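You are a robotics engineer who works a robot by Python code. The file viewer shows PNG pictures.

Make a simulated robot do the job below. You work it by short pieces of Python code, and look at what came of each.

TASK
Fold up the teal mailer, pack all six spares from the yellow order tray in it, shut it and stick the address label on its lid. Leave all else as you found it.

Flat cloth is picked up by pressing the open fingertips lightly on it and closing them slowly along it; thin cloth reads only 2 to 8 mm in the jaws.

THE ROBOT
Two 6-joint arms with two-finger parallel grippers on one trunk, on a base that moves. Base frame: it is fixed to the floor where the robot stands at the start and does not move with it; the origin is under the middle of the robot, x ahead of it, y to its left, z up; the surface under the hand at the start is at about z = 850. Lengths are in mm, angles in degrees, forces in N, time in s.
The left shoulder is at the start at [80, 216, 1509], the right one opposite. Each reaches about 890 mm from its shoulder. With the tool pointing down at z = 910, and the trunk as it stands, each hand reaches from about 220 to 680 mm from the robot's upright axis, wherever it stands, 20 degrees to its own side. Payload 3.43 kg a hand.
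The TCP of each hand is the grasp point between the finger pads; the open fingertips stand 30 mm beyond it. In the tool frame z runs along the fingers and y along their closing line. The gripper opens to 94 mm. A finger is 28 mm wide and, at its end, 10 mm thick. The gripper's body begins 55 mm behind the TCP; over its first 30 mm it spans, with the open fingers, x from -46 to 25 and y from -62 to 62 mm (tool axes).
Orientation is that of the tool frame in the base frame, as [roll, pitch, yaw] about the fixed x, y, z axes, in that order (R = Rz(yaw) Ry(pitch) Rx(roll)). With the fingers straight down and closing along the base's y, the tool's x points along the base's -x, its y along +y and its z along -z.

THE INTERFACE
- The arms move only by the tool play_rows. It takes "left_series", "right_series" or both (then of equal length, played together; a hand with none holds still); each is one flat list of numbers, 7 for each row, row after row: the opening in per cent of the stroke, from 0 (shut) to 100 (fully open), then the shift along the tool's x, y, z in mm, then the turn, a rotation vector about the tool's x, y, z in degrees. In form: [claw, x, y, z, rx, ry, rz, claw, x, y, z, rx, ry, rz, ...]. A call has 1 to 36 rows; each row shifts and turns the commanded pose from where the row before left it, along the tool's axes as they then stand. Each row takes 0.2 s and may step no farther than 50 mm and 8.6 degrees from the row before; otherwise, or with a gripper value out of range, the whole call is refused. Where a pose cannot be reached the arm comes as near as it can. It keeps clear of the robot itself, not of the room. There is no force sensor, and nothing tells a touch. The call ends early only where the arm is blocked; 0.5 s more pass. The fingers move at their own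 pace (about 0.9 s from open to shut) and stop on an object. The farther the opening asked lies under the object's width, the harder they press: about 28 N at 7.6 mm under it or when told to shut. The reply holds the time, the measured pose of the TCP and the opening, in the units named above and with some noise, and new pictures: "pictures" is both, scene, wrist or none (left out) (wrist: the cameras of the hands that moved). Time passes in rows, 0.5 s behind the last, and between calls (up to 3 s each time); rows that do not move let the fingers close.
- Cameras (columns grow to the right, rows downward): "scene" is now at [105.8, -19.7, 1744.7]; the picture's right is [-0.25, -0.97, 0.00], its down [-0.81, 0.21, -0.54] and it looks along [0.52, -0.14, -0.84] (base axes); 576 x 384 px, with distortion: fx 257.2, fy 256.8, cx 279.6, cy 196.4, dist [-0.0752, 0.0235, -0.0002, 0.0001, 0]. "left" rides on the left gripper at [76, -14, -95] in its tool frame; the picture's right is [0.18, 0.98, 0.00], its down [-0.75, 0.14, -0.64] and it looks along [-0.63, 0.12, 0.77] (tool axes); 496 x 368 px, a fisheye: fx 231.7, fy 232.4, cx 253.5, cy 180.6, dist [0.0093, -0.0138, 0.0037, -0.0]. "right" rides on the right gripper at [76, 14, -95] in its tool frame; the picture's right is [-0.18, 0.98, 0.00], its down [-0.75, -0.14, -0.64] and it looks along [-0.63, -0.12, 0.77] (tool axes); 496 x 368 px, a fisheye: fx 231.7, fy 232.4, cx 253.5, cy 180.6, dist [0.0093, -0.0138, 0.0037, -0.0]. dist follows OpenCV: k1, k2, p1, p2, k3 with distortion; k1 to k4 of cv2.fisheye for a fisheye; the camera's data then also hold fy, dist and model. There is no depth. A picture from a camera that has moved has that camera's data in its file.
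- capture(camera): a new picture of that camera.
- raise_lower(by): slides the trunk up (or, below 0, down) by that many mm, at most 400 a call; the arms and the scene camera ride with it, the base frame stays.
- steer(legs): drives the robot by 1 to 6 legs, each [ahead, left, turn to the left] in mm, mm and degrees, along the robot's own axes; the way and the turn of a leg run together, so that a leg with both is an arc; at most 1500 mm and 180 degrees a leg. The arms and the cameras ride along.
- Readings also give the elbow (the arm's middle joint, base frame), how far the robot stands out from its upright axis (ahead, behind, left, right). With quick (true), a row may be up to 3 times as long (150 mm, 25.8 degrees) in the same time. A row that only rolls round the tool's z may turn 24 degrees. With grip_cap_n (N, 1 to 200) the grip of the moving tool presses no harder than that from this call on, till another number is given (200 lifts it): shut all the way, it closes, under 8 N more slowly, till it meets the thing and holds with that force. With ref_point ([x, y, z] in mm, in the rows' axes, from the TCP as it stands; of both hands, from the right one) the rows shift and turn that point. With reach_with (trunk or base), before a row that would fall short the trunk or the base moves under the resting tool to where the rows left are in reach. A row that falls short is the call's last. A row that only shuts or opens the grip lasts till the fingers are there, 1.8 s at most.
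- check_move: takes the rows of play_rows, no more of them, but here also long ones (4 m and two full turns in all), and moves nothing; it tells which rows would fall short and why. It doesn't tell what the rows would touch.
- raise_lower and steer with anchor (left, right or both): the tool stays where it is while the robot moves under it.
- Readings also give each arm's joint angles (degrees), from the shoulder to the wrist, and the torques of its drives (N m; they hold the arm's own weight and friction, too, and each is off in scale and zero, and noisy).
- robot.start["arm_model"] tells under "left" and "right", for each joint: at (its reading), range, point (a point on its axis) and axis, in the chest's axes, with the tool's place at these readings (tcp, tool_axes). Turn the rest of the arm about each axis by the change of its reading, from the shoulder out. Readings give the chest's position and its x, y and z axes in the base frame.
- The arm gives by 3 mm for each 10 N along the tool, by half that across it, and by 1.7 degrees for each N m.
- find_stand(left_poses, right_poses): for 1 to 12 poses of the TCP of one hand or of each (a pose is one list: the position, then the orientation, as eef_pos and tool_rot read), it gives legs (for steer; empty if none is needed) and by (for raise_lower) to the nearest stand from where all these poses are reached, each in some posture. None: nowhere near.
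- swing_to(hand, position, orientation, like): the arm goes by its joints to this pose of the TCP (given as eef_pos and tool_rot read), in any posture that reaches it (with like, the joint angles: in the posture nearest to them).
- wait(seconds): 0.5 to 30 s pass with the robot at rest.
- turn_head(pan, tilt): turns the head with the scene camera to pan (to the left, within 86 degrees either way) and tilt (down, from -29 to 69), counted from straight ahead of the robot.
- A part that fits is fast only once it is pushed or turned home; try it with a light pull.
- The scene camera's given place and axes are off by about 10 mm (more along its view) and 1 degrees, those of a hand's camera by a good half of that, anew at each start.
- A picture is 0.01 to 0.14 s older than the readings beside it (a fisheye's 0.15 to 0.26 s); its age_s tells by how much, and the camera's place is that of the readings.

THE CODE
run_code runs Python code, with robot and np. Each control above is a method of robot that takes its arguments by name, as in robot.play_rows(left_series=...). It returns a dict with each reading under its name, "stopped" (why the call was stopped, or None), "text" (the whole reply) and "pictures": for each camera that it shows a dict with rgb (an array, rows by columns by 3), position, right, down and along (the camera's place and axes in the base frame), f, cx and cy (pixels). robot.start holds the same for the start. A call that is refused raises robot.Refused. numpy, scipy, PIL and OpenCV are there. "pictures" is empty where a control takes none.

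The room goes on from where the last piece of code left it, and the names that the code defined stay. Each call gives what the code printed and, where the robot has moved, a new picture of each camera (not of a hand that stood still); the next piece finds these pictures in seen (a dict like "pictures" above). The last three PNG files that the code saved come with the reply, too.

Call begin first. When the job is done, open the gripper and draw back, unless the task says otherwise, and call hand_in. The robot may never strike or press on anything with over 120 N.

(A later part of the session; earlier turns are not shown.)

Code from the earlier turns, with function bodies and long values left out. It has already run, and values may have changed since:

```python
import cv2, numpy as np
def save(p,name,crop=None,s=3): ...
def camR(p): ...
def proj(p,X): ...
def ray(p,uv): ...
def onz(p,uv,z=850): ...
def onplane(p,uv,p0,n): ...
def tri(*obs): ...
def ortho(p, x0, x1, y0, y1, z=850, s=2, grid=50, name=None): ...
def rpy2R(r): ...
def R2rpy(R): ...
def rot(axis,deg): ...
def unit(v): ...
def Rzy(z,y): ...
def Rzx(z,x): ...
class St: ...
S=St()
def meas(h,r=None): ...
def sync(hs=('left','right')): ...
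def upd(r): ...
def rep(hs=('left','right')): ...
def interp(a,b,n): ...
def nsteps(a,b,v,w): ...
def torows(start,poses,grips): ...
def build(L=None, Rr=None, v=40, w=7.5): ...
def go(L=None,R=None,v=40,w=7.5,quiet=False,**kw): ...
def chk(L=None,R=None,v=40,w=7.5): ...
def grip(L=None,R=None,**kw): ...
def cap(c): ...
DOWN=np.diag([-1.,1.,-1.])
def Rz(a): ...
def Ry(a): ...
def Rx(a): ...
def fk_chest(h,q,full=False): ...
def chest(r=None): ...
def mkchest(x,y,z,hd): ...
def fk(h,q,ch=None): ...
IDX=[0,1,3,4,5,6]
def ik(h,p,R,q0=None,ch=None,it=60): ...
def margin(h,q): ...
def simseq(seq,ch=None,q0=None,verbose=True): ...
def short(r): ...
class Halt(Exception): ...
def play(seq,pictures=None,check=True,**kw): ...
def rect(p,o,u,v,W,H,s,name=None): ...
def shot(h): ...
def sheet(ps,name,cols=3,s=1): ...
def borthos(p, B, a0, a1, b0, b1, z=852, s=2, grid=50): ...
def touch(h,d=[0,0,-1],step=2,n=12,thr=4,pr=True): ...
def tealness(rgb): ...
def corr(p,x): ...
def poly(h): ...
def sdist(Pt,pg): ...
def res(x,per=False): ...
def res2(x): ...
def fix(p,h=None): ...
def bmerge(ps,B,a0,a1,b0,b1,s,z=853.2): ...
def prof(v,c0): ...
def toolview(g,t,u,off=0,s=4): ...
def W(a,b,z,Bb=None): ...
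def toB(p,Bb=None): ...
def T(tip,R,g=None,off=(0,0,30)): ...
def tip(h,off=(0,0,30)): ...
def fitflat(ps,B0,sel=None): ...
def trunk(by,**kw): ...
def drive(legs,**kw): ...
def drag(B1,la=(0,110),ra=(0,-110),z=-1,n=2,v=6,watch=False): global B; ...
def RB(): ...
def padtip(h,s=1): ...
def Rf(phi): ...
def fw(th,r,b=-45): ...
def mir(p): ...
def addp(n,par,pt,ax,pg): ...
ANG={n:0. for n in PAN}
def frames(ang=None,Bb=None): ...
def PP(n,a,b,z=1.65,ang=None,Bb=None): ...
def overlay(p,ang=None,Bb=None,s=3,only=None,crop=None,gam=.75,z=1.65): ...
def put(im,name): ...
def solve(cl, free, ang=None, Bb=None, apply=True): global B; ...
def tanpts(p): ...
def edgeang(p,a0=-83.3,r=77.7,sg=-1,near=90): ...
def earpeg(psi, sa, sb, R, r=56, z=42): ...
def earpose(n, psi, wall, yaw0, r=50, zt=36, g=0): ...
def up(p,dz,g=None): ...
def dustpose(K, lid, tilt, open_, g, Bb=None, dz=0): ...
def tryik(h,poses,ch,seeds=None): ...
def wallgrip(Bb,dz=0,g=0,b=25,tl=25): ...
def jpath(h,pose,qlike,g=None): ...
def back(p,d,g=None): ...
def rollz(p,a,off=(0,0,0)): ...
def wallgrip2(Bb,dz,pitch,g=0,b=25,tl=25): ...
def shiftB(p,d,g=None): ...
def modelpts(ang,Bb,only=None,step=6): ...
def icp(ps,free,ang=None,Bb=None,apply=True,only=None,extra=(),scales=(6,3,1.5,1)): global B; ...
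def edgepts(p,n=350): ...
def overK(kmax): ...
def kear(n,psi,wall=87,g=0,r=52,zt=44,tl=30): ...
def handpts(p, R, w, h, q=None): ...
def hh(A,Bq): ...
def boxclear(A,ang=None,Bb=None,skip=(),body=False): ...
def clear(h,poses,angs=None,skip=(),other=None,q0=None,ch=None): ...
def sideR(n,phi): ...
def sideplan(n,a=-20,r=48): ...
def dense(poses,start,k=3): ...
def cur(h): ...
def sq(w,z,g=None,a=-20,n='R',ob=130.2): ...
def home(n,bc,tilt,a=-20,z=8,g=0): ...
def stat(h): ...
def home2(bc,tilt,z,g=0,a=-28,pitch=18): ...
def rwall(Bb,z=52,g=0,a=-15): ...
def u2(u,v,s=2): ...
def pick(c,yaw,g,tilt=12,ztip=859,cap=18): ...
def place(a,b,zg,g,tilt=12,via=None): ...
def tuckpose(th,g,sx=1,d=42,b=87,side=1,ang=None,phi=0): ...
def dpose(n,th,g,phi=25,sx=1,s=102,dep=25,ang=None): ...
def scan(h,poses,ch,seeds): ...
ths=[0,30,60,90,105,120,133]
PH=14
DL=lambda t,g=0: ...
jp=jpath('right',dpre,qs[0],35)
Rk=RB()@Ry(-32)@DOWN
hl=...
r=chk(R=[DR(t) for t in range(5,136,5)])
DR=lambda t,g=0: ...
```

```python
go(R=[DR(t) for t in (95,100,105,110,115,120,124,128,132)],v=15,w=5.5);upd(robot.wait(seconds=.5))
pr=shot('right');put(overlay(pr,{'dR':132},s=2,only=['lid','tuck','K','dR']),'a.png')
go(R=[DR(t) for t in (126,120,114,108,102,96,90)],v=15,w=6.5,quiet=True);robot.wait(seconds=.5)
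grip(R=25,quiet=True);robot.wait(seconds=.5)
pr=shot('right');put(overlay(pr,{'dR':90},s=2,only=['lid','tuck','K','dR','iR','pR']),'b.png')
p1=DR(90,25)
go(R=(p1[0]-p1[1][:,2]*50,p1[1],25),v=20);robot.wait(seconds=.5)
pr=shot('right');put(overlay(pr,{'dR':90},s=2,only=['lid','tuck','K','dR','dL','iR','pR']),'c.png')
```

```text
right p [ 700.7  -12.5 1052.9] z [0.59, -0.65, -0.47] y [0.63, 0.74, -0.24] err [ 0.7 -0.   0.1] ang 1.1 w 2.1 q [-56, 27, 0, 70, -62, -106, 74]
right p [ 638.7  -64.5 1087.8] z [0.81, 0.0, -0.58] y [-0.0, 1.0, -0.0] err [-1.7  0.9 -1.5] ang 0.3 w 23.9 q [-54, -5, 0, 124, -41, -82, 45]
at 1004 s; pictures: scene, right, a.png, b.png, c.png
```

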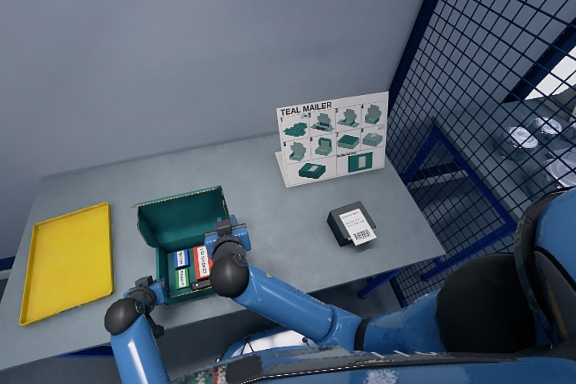

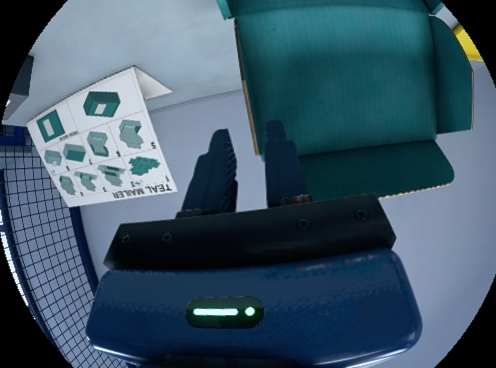

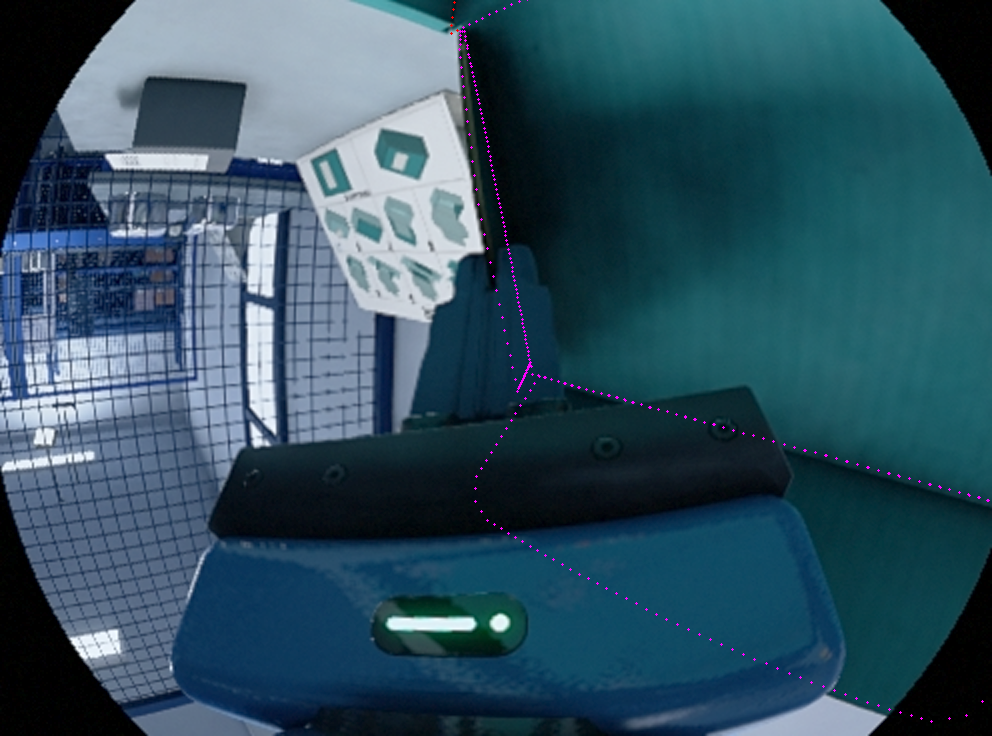

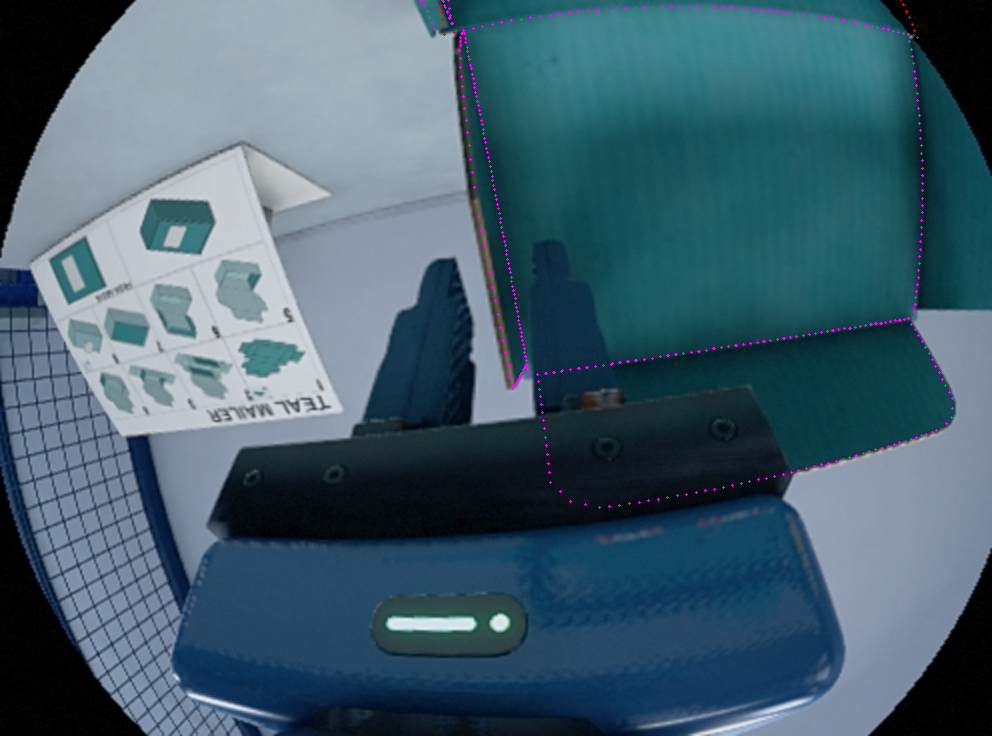

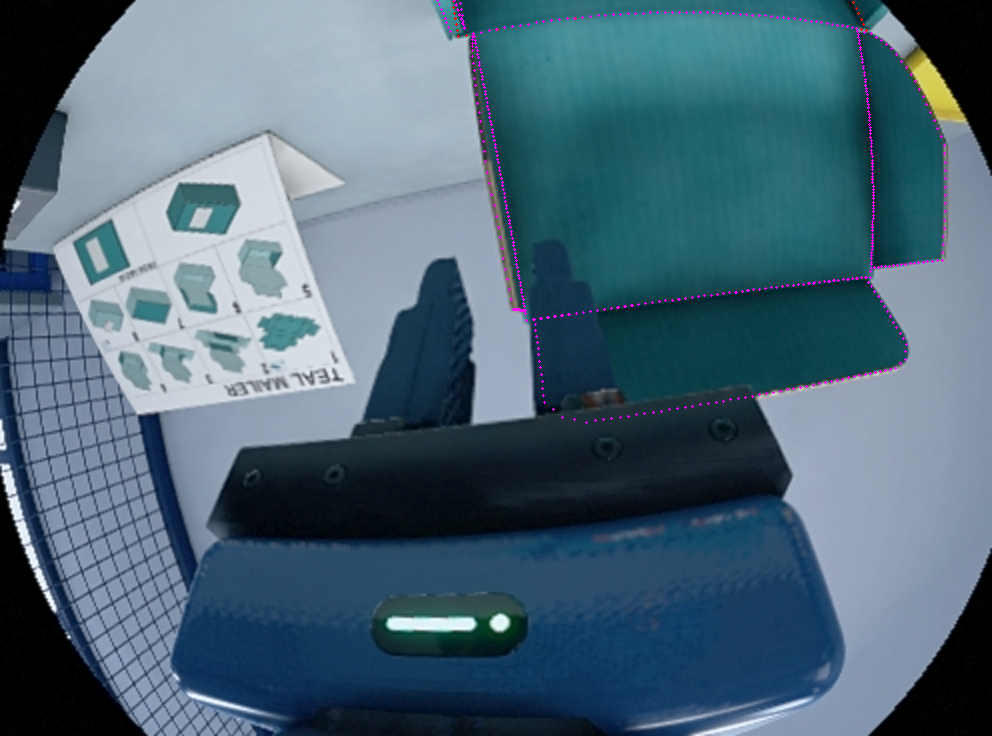

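```python
ANG['dR']=90
def angs_(eps,th): return {'lid':180-eps-ANG['K'],'tuck':th}
def pinch(eps,th,r=42,bt=-52,sx=1,extra=0,side=-1):
    a=angs_(eps,th);C=PP('lid',324.8,bt,1.65,a)
    dl=unit(C-PP('lid',161.3,bt,1.65,a));dt=unit(PP('tuck',396,bt,1.65,a)-C)
    m=unit(dt-dl);be=np.radians(180-th)/2;A=C-m*1.65/np.sin(be)
    w=2*r*np.sin(be);h=r*np.cos(be)
    R=Rzx(RB()@np.array([0,-side,0.]),-m*sx)
    return T(A+m*(h-14),R,(w+3.5+extra)/.94)
traj=[(111.5,63),(100,72),(85,72),(70,72),(55,72),(42,72),(35,90),(28,104),(20,104),(14,100)]
c0=chest()[0]
for y in (c0[1],-20,51):
  for zc in (1452,1400):
    for sx in (1,-1):
        m,qs=scan('right',[pinch(e,t,sx=sx) for e,t in traj],mkchest(c0[0],y,zc,0),[[3,21,0,66,76,-98,-72],[3,21,0,66,76,-98,72]]);print(round(y),zc,sx,round(m),len(qs),np.round(qs[0])[IDX],np.round(qs[-1])[IDX])
for sx in (1,-1):
    clear('right',[pinch(e,t,sx=sx) for e,t in traj],[angs_(e,t) for e,t in traj],skip=('lid','tuck'),q0=[3,21,0,66,76,-98,0])
print([round(pinch(e,t)[2],1) for e,t in traj])
```

```text
-93 1452 1 4 10 [ -9.  21.  67.  90. -81. 168.] [-15.  -7.  79.  95. -76.  36.]
-93 1452 -1 28 10 [ -9.  21.  67.  90. -81. -12.] [ -15.   -7.   79.   95.  -76. -144.]
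-93 1400 1 -20 1 [ -9.  21.  77.  89. -81. 172.] [ -9.  21.  77.  89. -81. 172.]
-93 1400 -1 34 10 [ -9.  21.  77.  89. -81.  -2.] [ -15.  -10.   92.   92.  -75. -134.]
-20 1452 1 3 10 [ -0.  20.  68.  90. -90. 169.] [ -0.  -9.  81.  90. -90.  36.]
-20 1452 -1 25 10 [ -0.  20.  68.  90. -90. -11.] [  -0.   -9.   81.   90.  -90. -144.]
-20 1400 1 -22 1 [ -0.  20.  78.  90. -90. 172.] [ -0.  20.  78.  90. -90. 172.]
-20 1400 -1 25 10 [ -0.  20.  78.  90. -90.  -2.] [  -0.  -11.   93.   90.  -90. -134.]
51 1452 1 4 10 [  8.  21.  67.  90. -98. 168.] [  14.   -7.   79.   86. -104.   36.]
51 1452 -1 11 10 [  8.  21.  67.  90. -98. -12.] [  14.   -7.   79.   86. -104. -144.]
51 1400 1 -20 1 [  8.  21.  77.  91. -98. 172.] [  8.  21.  77.  91. -98. 172.]
51 1400 -1 11 10 [  8.  21.  77.  91. -98.  -2.] [  14.  -10.   92.   88. -104. -134.]
0 ik 0 [-9, 22, 66, 90, -81, 168] hand 236 box ('dR', 3.0) minz 177
1 ik 0 [-9, 15, 76, 90, -81, 156] hand 221 box ('dR', 3.3) minz 184
2 ik 0 [-10, 9, 86, 89, -80, 143] hand 187 box ('dR', 3.3) minz 185
3 ik 0 [-12, 2, 91, 89, -79, 128] hand 156 box ('dR', 3.3) minz 174
4 ik 0 [-13, -3, 93, 90, -77, 109] hand 133 box ('dR', 3.3) minz 153
5 ik 0 [-14, -6, 92, 91, -76, 92] hand 125 box ('dR', 3.3) minz 128
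6 ik 0 [-14, -7, 89, 92, -76, 72] hand 125 box ('dR', 3.8) minz 108
7 ik 0 [-14, -7, 86, 93, -76, 54] hand 125 box ('dR', 4.0) minz 89
8 ik 0 [-15, -7, 82, 94, -76, 43] hand 126 box ('dR', 4.0) minz 70
9 ik 0 [-15, -7, 79, 95, -76, 36] hand 127 box ('F', -7.6) minz 55
0 ik 0 [-9, 22, 66, 90, -81, -12] hand 236 box ('dR', 3.0) minz 177
1 ik 0 [-9, 15, 76, 90, -81, -24] hand 221 box ('dR', 3.3) minz 184
2 ik 0 [-10, 9, 86, 89, -80, -37] hand 187 box ('dR', 3.3) minz 174
3 ik 0 [-12, 2, 91, 89, -79, -52] hand 156 box ('dR', 3.3) minz 146
4 ik 0 [-13, -3, 94, 90, -77, -70] hand 133 box ('dR', 3.3) minz 112
5 ik 0 [-14, -6, 92, 91, -76, -88] hand 125 box ('dR', 3.3) minz 80
6 ik 0 [-14, -7, 89, 92, -76, -108] hand 125 box ('dR', 3.8) minz 57
7 ik 0 [-14, -7, 86, 93, -76, -126] hand 125 box ('dR', 4.0) minz 41
8 ik 0 [-15, -7, 82, 94, -76, -137] hand 126 box ('dR', 4.0) minz 25
9 ik 0 [-15, -7, 79, 95, -76, -144] hand 127 box ('F', -7.6) minz 12
[np.float64(79.9), np.float64(76.0), np.float64(76.0), np.float64(76.0), np.float64(76.0), np.float64(76.0), np.float64(66.9), np.float64(58.7), np.float64(58.7), np.float64(61.2)]
at 1004 s; pictures: none, as the robot has not moved
```

```python
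grip(L=30,quiet=True)
trunk(45,anchor='left');rep()
go(L=T(W(-29,124.8,57),Rk,30),v=10,quiet=True)
p1=S.cmd['right'];go(R=(p1[0]+np.array([0,-170,0]),p1[1],25),v=35)
P0=pinch(111.5,63,extra=14);pre=pinch(111.5,63,bt=-175,extra=14)
m,qs=scan('right',[pre,P0],chest(),[[-9,22,0,66,90,-81,160]]);print(m,np.round(qs))
jp=jpath('right',pre,qs[0],pre[2]);print(len(jp));clear('right',jp[::3]+[jp[-1],P0])
for p_,R_,g_ in jp[::3]: print(p_)
```

```text
chest [211.4, -92.4, 1497.5] None
left p [583.3 175.3 932.5] z [0.53, -0.0, -0.85] y [0.0, 1.0, -0.0] err [0. 0. 0.] ang 0.0 w 28.1 q [16, -26, 0, 114, 10, -57, -20]
right p [ 638.8  -65.9 1133.8] z [0.81, 0.0, -0.58] y [-0.0, 1.0, -0.0] err [0. 0. 0.] ang 0.0 w 23.9 q [-54, -5, 0, 123, -41, -82, 45]
right p [ 636.9 -234.  1131.9] z [0.81, 0.01, -0.58] y [-0.01, 1.0, 0.0] err [-1.9  1.9 -1.9] ang 0.2 w 23.9 q [-22, -23, 0, 139, -20, -64, 22]
13.37689954056819 [[  6.  23.   0.  56.  89. -96. 159.]
 [ -9.  24.   0.  55.  92. -82. 158.]]
q1 [  5.9  23.2   0.   55.5  88.8 -95.9 158.6] tip range [ 667.8 -224.9  952.9] [ 768.7  -93.8 1089.2]
22
0 ik 0 [-20, -21, 135, -14, -66, 28] hand 311 box ('dR', 109.4) minz 223
1 ik 0 [-17, -15, 123, 0, -70, 47] hand 273 box ('dR', 74.2) minz 142
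2 ik 0 [-13, -8, 112, 15, -75, 65] hand 252 box ('dR', 55.0) minz 96
3 ik 0 [-9, -2, 101, 30, -79, 84] hand 263 box ('dR', 43.1) minz 80
4 ik 0 [-6, 4, 89, 44, -83, 103] hand 233 box ('pR', 32.7) minz 98
5 ik 0 [-2, 11, 78, 59, -87, 121] hand 230 box ('dR', 7.7) minz 101
6 ik 0 [2, 17, 67, 74, -92, 140] hand 264 box ('dR', 17.7) minz 127
7 ik 0 [6, 23, 56, 89, -96, 159] hand 322 box ('lid', 55.7) minz 170
8 ik 0 [6, 23, 56, 89, -96, 159] hand 322 box ('lid', 55.7) minz 170
9 ik 0 [-9, 24, 55, 92, -82, 158] hand 238 box ('lid', 5.5) minz 170
[ 644.9 -226.1 1108.5]
[ 658.7 -196.8 1044.4]
[ 668.6 -168.7 1000.5]
[ 678.5 -144.1  978.8]
[ 692.2 -126.6  978.9]
[ 711.9 -119.9  998.8]
[ 737.9 -127.9 1034.5]
[ 768.7 -153.4 1080.7]
at 1008 s; pictures: scene, right, left
```

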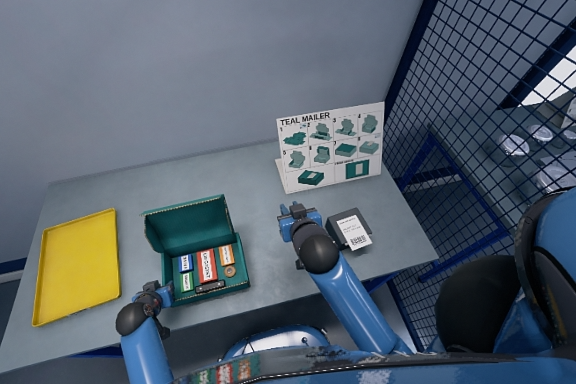

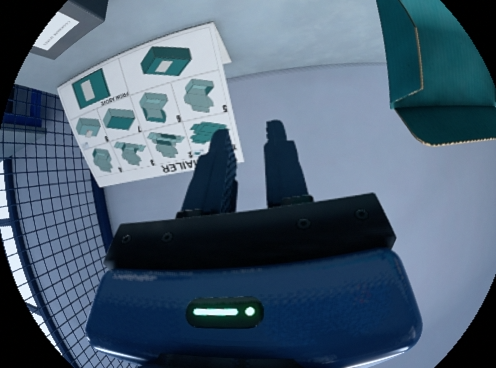

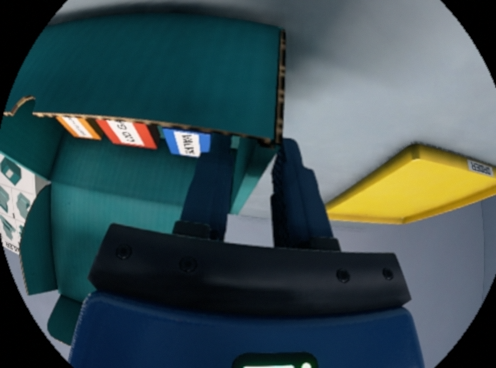

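```python
n=len(jp);jp2=[(p_+np.array([0,-45,70])*np.sin(np.pi*(k+1)/n),R_,g_) for k,(p_,R_,g_) in enumerate(jp)]
clear('right',jp2[::3])
grip(L=0,grip_cap_n=15,quiet=True)
go(R=jp2);robot.wait(seconds=.6)
pr=shot('right');put(overlay(pr,s=2,only=['lid','tuck','K','dR']),'a.png')
```

```text
0 ik 0 [-19, -21, 136, -13, -68, 26] hand 317 box ('dR', 116.9) minz 233
1 ik 0 [-12, -14, 130, 4, -78, 42] hand 298 box ('dR', 99.5) minz 180
2 ik 0 [-6, -7, 122, 18, -87, 62] hand 297 box ('dR', 92.9) minz 155
3 ik 0 [-2, -1, 112, 32, -93, 84] hand 306 box ('dR', 87.6) minz 149
4 ik 0 [1, 5, 101, 45, -96, 107] hand 276 box ('dR', 72.6) minz 165
5 ik 0 [3, 10, 88, 60, -96, 127] hand 269 box ('dR', 44.8) minz 154
6 ik 0 [4, 16, 73, 74, -95, 145] hand 287 box ('dR', 41.2) minz 156
7 ik 0 [6, 23, 56, 89, -96, 159] hand 322 box ('lid', 55.7) minz 170
right p [ 769.5 -152.  1080.5] z [-0.0, 1.0, 0.0] y [0.17, 0.0, -0.99] err [ 0.8  1.4 -0.2] ang 0.2 w 89.4 q [6, 23, 0, 56, 89, -96, 159]
at 1020 s; pictures: scene, right, left, a.png
```

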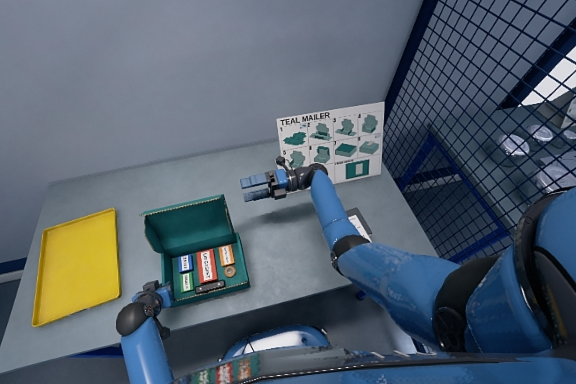

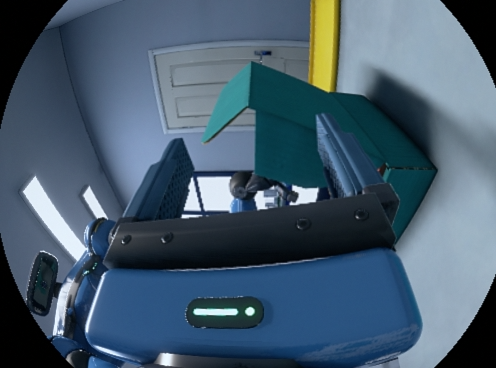

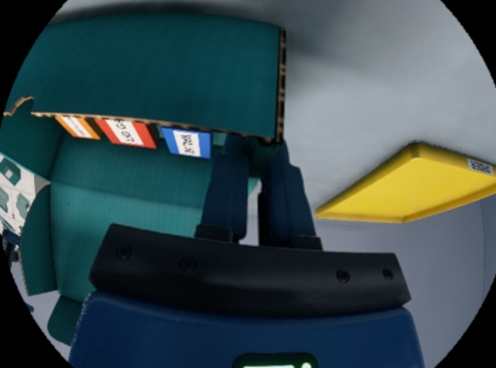

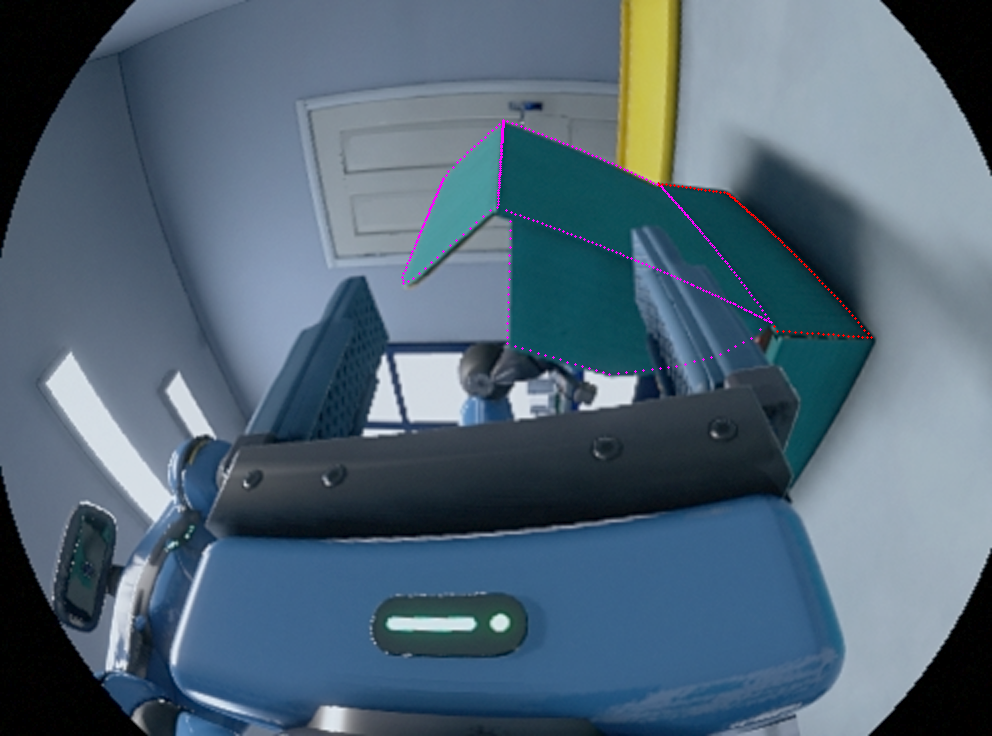

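```python
P0=pinch(111.5,63,extra=18.5)
go(R=(P0[0],P0[1],100),v=15);robot.wait(seconds=.6)
pr=shot('right');put(overlay(pr,s=2,only=['lid','tuck','K','dR']),'a.png')
go(R=[pinch(111.5,63,extra=4)],quiet=True);robot.wait(seconds=.5)
go(R=[pinch(110,76)],v=10,w=3);upd(robot.wait(seconds=.6));rep(['right'])
pr=shot('right');put(overlay(pr,angs_(110,76),s=2,only=['lid','tuck','K','dR']),'b.png')
ps=shot('scene');put(overlay(ps,angs_(110,76),s=5,crop=(120,160,340,330),only=['lid','tuck','F']),'c.png')
```

```text
right p [ 770.   -29.4 1082.2] z [0.0, 1.0, -0.0] y [0.18, -0.0, -0.98] err [1.3 1.  1.5] ang 0.1 w 93.9 q [-9, 24, 0, 55, 92, -81, 159]
right p [ 761.1  -28.6 1081. ] z [0.0, 1.0, -0.0] y [0.31, -0.0, -0.95] err [-0.2  1.8  0.8] ang 0.1 w 70.3 q [-9, 22, 0, 57, 92, -81, 151]
right p [ 761.2  -28.5 1080.9] z [0.0, 1.0, -0.0] y [0.31, -0.0, -0.95] err [-0.1  1.9  0.7] ang 0.2 w 70.2 q [-9, 22, 0, 57, 92, -81, 152]
at 1027 s; pictures: scene, right, a.png, b.png, c.png
```

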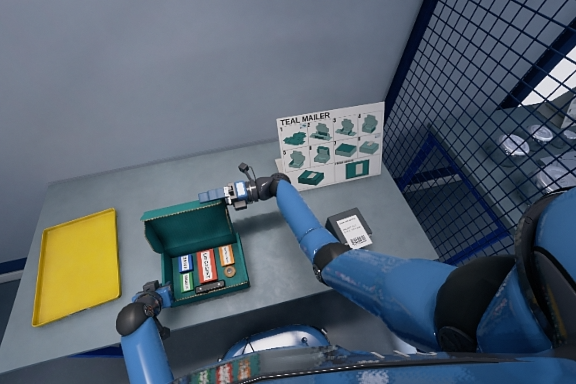

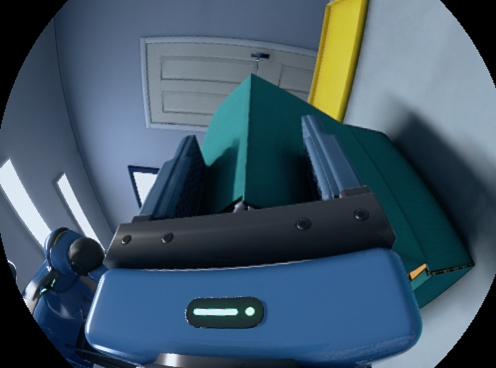

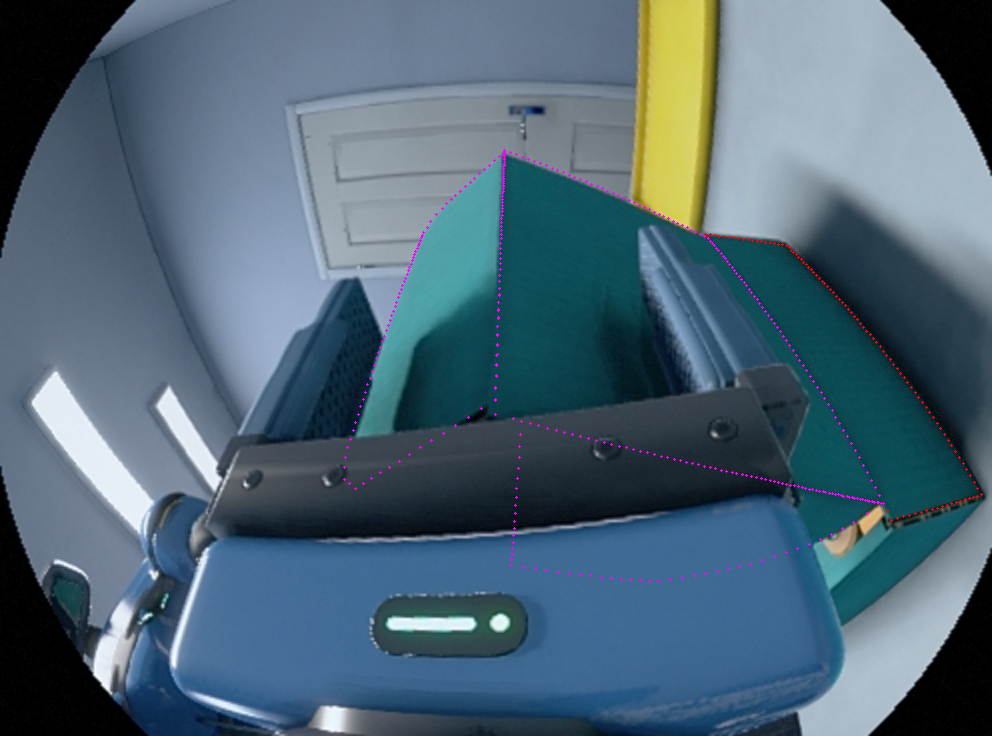

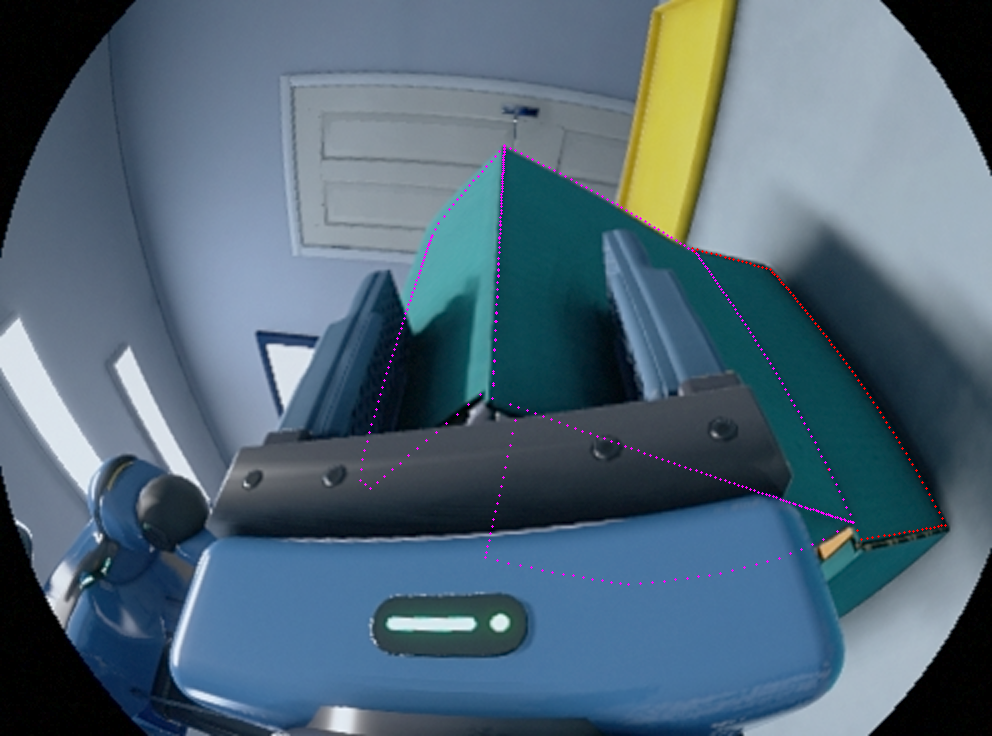

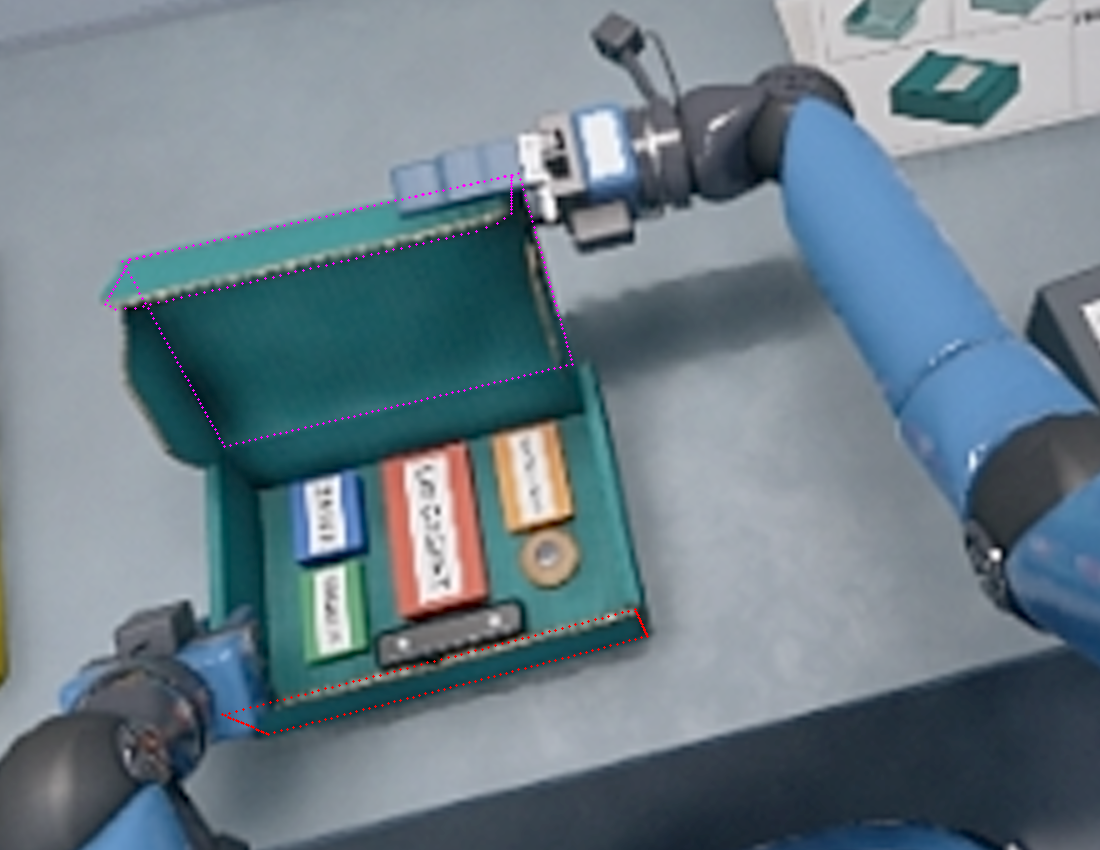

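```python
hp=T(W(-29,124.8,57),Rk,14)
clear('left',[hp]*4,[angs_(e,76) for e in (90,80,72,65)],skip=('iL','pL','sL','feL','keL','F','bot'))
go(R=[pinch(e,76) for e in (106,102,98,94,90,86,82,78)],v=15,w=5);upd(robot.wait(seconds=.6));rep()
pr=shot('right');put(overlay(pr,angs_(78,76),s=2,only=['lid','tuck','K','dR']),'a.png')
pl=shot('left');put(overlay(pl,angs_(78,76),s=2,only=['lid','tuck','F','dL','dR']),'b.png')
```

```text
0 ik 0 [16, -26, 114, 10, -57, -19] hand 234 box ('dL', 55.1) minz 50
1 ik 0 [16, -26, 114, 10, -57, -19] hand 234 box ('dL', 39.7) minz 50
2 ik 0 [16, -26, 114, 10, -57, -19] hand 234 box ('dL', 24.8) minz 50
3 ik 0 [16, -26, 114, 10, -57, -19] hand 234 box ('dL', 10.1) minz 50
right p [ 674.8  -29.6 1081.3] z [0.0, 1.0, 0.0] y [0.77, -0.0, -0.64] err [ 0.4  0.8 -0.7] ang 0.4 w 70.2 q [-11, 6, 0, 80, 91, -79, 126]
left p [581.7 177.6 932.5] z [0.53, 0.0, -0.85] y [-0.0, 1.0, 0.0] err [-1.4  1.2  0.1] ang 0.3 w 13.4 q [17, -26, 0, 114, 10, -57, -20]
right p [ 675.1  -29.5 1081.4] z [0.0, 1.0, 0.0] y [0.77, -0.0, -0.64] err [ 0.7  0.9 -0.6] ang 0.3 w 70.2 q [-11, 6, 0, 80, 91, -79, 126]
at 1031 s; pictures: scene, right, a.png, b.png
```

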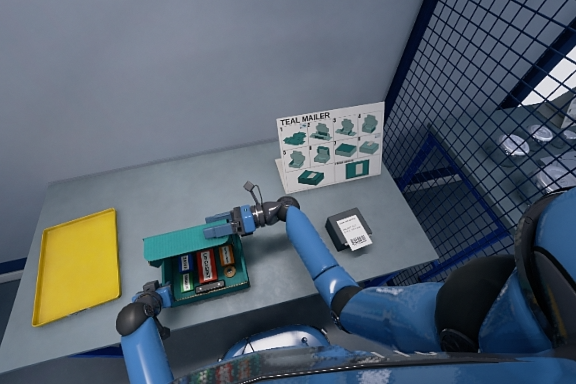

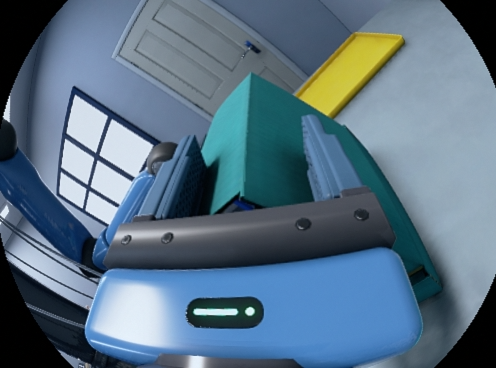

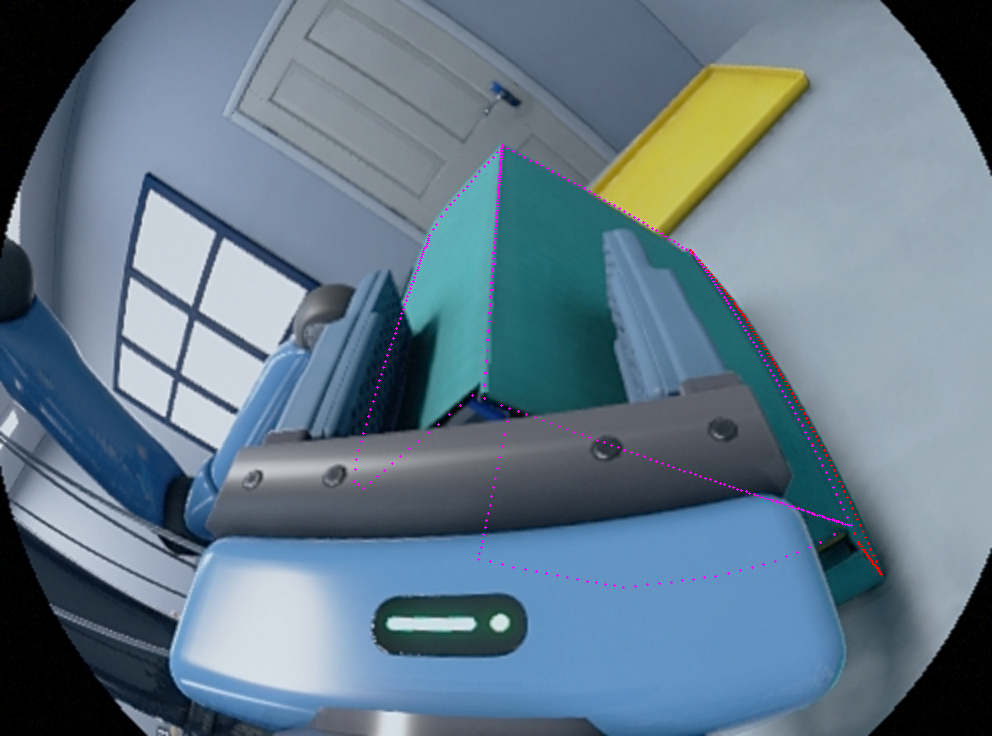

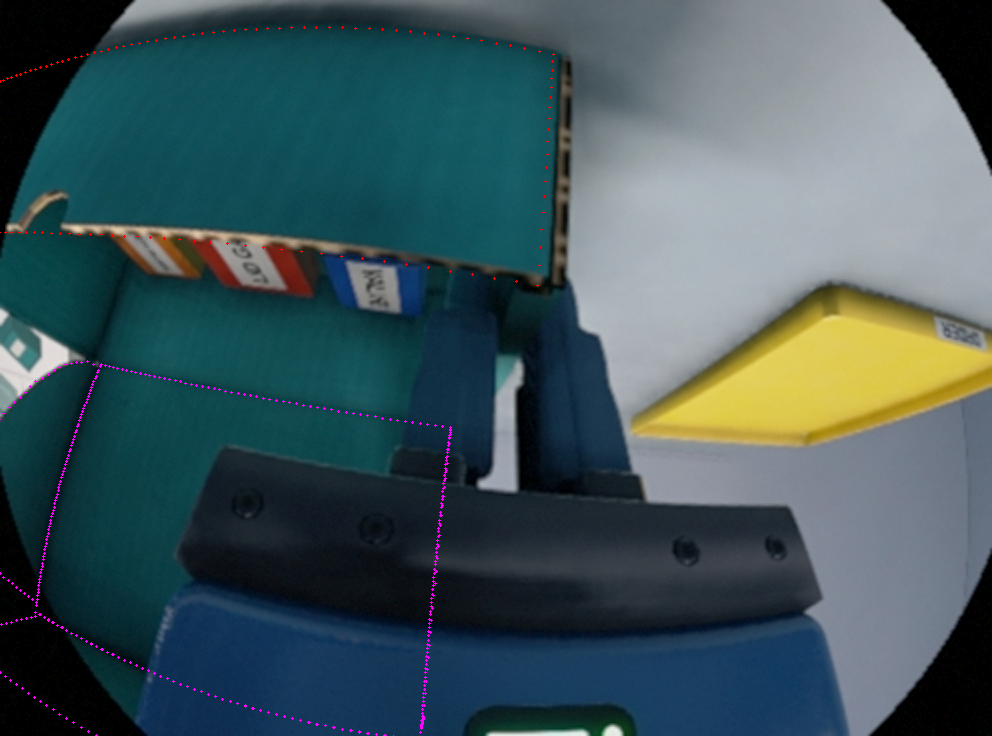

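```python
ANG.update(angs_(78,74))
grip(L=30,quiet=True)
go(L=[T(W(-42,124.8,100),RB()@Ry(-28)@DOWN,30),T(W(-50,200,115),RB()@Ry(-25)@DOWN,30)],v=20,grip_cap_n=200)
for phi in (15,25,35):
  for tl in (0,15,25):
    Ro=Ry(-tl)@Rx(-phi)@Rz(-90)@DOWN
    po=T(W(-50,185,100),Ro,100)
    q,e=ik('left',po[0],po[1],it=150);print(phi,tl,round(e),np.round(q)[IDX],Ro[:,2])
```

```text
STOPPED: None ["left hand out of reach, approached as far as the arm can: row 4 (row 4: the arm would meet the robot's body; short by 5.0 mm and 0.0 degrees)"]
left p [570.8 191.2 977.7] z [0.46, 0.0, -0.89] y [-0.0, 1.0, 0.0] err [  5.5 -60.4 -14.5] ang 2.4 w 28.5 q [20, -26, 0, 123, 10, -72, -21]
Traceback (most recent call last):
  File "code145", line 3, in <module>
    go(L=[T(W(-42,124.8,100),RB()@Ry(-28)@DOWN,30),T(W(-50,200,115),RB()@Ry(-25)@DOWN,30)],v=20,grip_cap_n=200)
    ~~^^^^^^^^^^^^^^^^^^^^^^^^^^^^^^^^^^^^^^^^^^^^^^^^^^^^^^^^^^^^^^^^^^^^^^^^^^^^^^^^^^^^^^^^^^^^^^^^^^^^^^^^^
Halt: stopped
at 1033 s; pictures: scene, left
```

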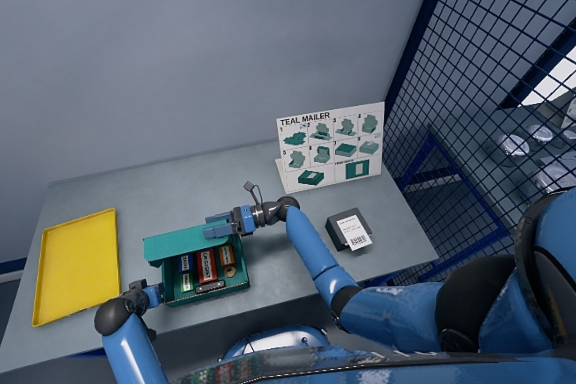

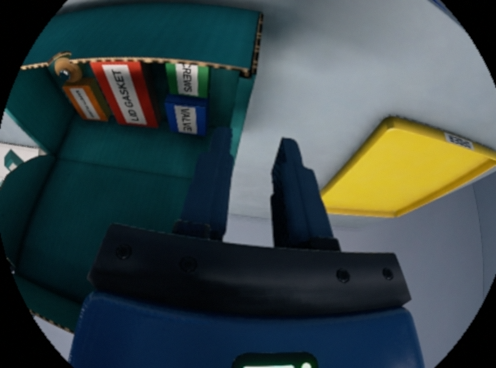

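```python
wp=T(W(-35,210,110),RB()@Ry(-12)@DOWN,30)
r=chk(L=wp)
if 'every row' in r['text']: go(L=wp,v=20)
for phi in (15,25,35):
  for tl in (0,15,25):
    Ro=Ry(-tl)@Rx(-phi)@Rz(-90)@DOWN
    po=T(W(-50,185,100),Ro,100)
    q,e=ik('left',po[0],po[1],it=150);print(phi,tl,round(e),np.round(q)[IDX],np.round(Ro[:,2],2).tolist(),np.round(Ro[:,0],2).tolist())
```

```text
every row is in reach
STOPPED: None ["left hand out of reach, approached as far as the arm can: row 1 (row 1: the arm would meet the robot's body; short by 19.0 mm and 4.0 degrees)"]
left p [570.6 191.2 977.8] z [0.46, 0.0, -0.89] y [-0.0, 1.0, 0.0] err [-16.2 -70.4 -11.5] ang 15.4 w 28.5 q [20, -26, 0, 123, 10, -72, -21]
Traceback (most recent call last):
  File "code146", line 3, in <module>
    if 'every row' in r['text']: go(L=wp,v=20)
                                 ~~^^^^^^^^^^^
Halt: stopped
at 1033 s; pictures: scene
```

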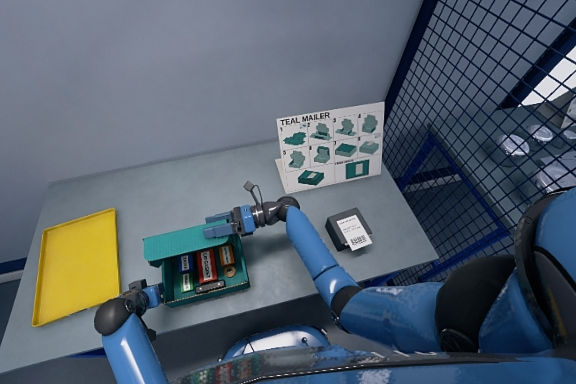

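```python
t0=toB(tip('left'));print(t0)
wps=[T(W(t0[0]-2,t0[1]+1,t0[2]-1),RB()@Ry(-20)@DOWN,30),T(W(t0[0]-2,t0[1]+15,t0[2]-1),RB()@Ry(-14)@DOWN,30),T(W(-35,210,105),RB()@Ry(-8)@DOWN,30)]
clear('left',wps)
r=chk(L=wps,v=20,w=4)
if 'every row' in r['text']: go(L=wps,v=20,w=4)
for phi in (15,25,35):
  for tl in (0,15,25):
    Ro=Ry(-tl)@Rx(-phi)@Rz(-90)@DOWN
    po=T(W(-50,185,100),Ro,100)
    q,e=ik('left',po[0],po[1],it=150);print(phi,tl,round(e),np.round(q)[IDX],np.round(Ro[:,2],2).tolist(),np.round(Ro[:,0],2).tolist())
```

```text
[-43.6 139.6 101.2]
0 ik 0 [18, -21, 123, 6, -82, -18] hand 163 box ('pL', 14.9) minz 95
1 ik 0 [20, -17, 121, 5, -90, -19] hand 169 box ('pL', 17.0) minz 96
2 ik 0 [27, -8, 115, 4, -99, -26] hand 214 box ('dL', 47.6) minz 102
every row is in reach
left p [588.6 261.3 989.5] z [0.14, -0.0, -0.99] y [0.0, 1.0, -0.0] err [-0.2 -0.3  4.8] ang 0.3 w 28.5 q [28, -8, 0, 115, 4, -100, -27]
15 0 0 [  31.   -3.  108.   14. -112. -117.] [0.0, -0.26, -0.97] [-0.0, 0.97, -0.26]
15 15 0 [  38.  -11.  114.   21. -100. -125.] [0.25, -0.26, -0.93] [0.07, 0.97, -0.25]
15 25 0 [  43.  -16.  115.   28.  -91. -133.] [0.41, -0.26, -0.88] [0.11, 0.97, -0.23]
25 0 3 [  37.    0.  102.   22. -115. -119.] [0.0, -0.42, -0.91] [-0.0, 0.91, -0.42]
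25 15 0 [  43.   -7.  107.   29. -106. -129.] [0.23, -0.42, -0.88] [0.11, 0.91, -0.41]
25 25 0 [  47.  -11.  109.   35. -100. -137.] [0.38, -0.42, -0.82] [0.18, 0.91, -0.38]
35 0 19 [  41.    3.   94.   30. -115. -121.] [0.0, -0.57, -0.82] [-0.0, 0.82, -0.57]
35 15 0 [  47.   -2.   99.   36. -111. -132.] [0.21, -0.57, -0.79] [0.15, 0.82, -0.55]
35 25 0 [  51.   -6.  101.   41. -107. -140.] [0.35, -0.57, -0.74] [0.24, 0.82, -0.52]
at 1035 s; pictures: scene, left
```

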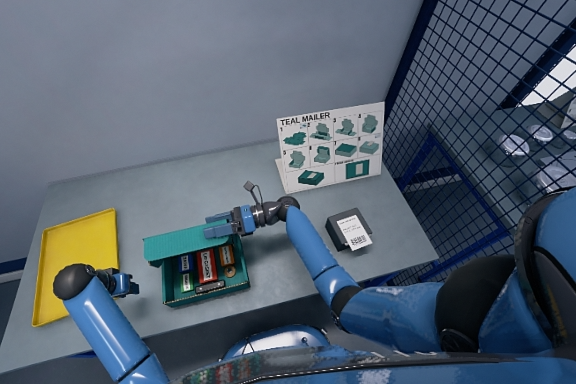

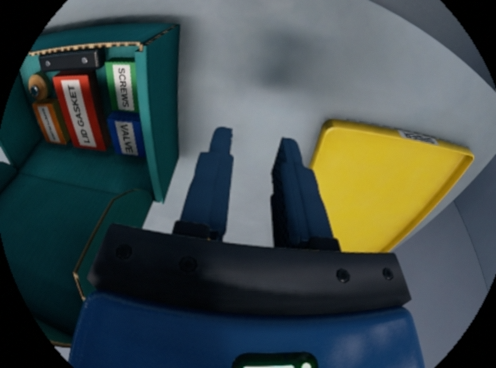

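```python
Ro=Ry(-6)@Rz(-35)@DOWN
wps=[T(W(-30,215,100),Ro,30),T(W(-25,200,45),Ro,30)]
clear('left',wps)
r=chk(L=wps,v=20)
if 'every row' in r['text']: go(L=wps,v=20)
go(R=[pinch(e,76) for e in (74,70,66,62)],v=12,w=4);upd(robot.wait(seconds=.6))
pl=shot('left');put(overlay(pl,angs_(62,74),s=2,only=['lid','tuck','F','dL','pL']),'a.png')
pr=shot('right');put(overlay(pr,angs_(62,76),s=2,only=['lid','tuck','K','dR']),'b.png')
ps=shot('scene');put(overlay(ps,angs_(62,76),s=5,crop=(120,170,340,330),only=['lid','tuck','F']),'c.png')
```

```text
0 ik 0 [27, -6, 112, 3, -101, -61] hand 222 box ('dL', 59.7) minz 96
1 ik 0 [24, -7, 103, 2, -91, -59] hand 205 box ('sL', 40.6) minz 41
every row is in reach
left p [600.4 250.  928.3] z [0.1, 0.0, -0.99] y [0.57, 0.82, 0.06] err [ 0.5 -1.6  3.5] ang 0.4 w 28.5 q [24, -7, 0, 103, 2, -91, -58]
right p [ 634.3  -28.5 1064.1] z [0.0, 1.0, -0.0] y [0.91, -0.0, -0.41] err [ 0.3  1.9 -0.9] ang 0.2 w 69.9 q [-12, 0, 0, 84, 91, -78, 108]
at 1040 s; pictures: scene, right, left, a.png, b.png, c.png
```

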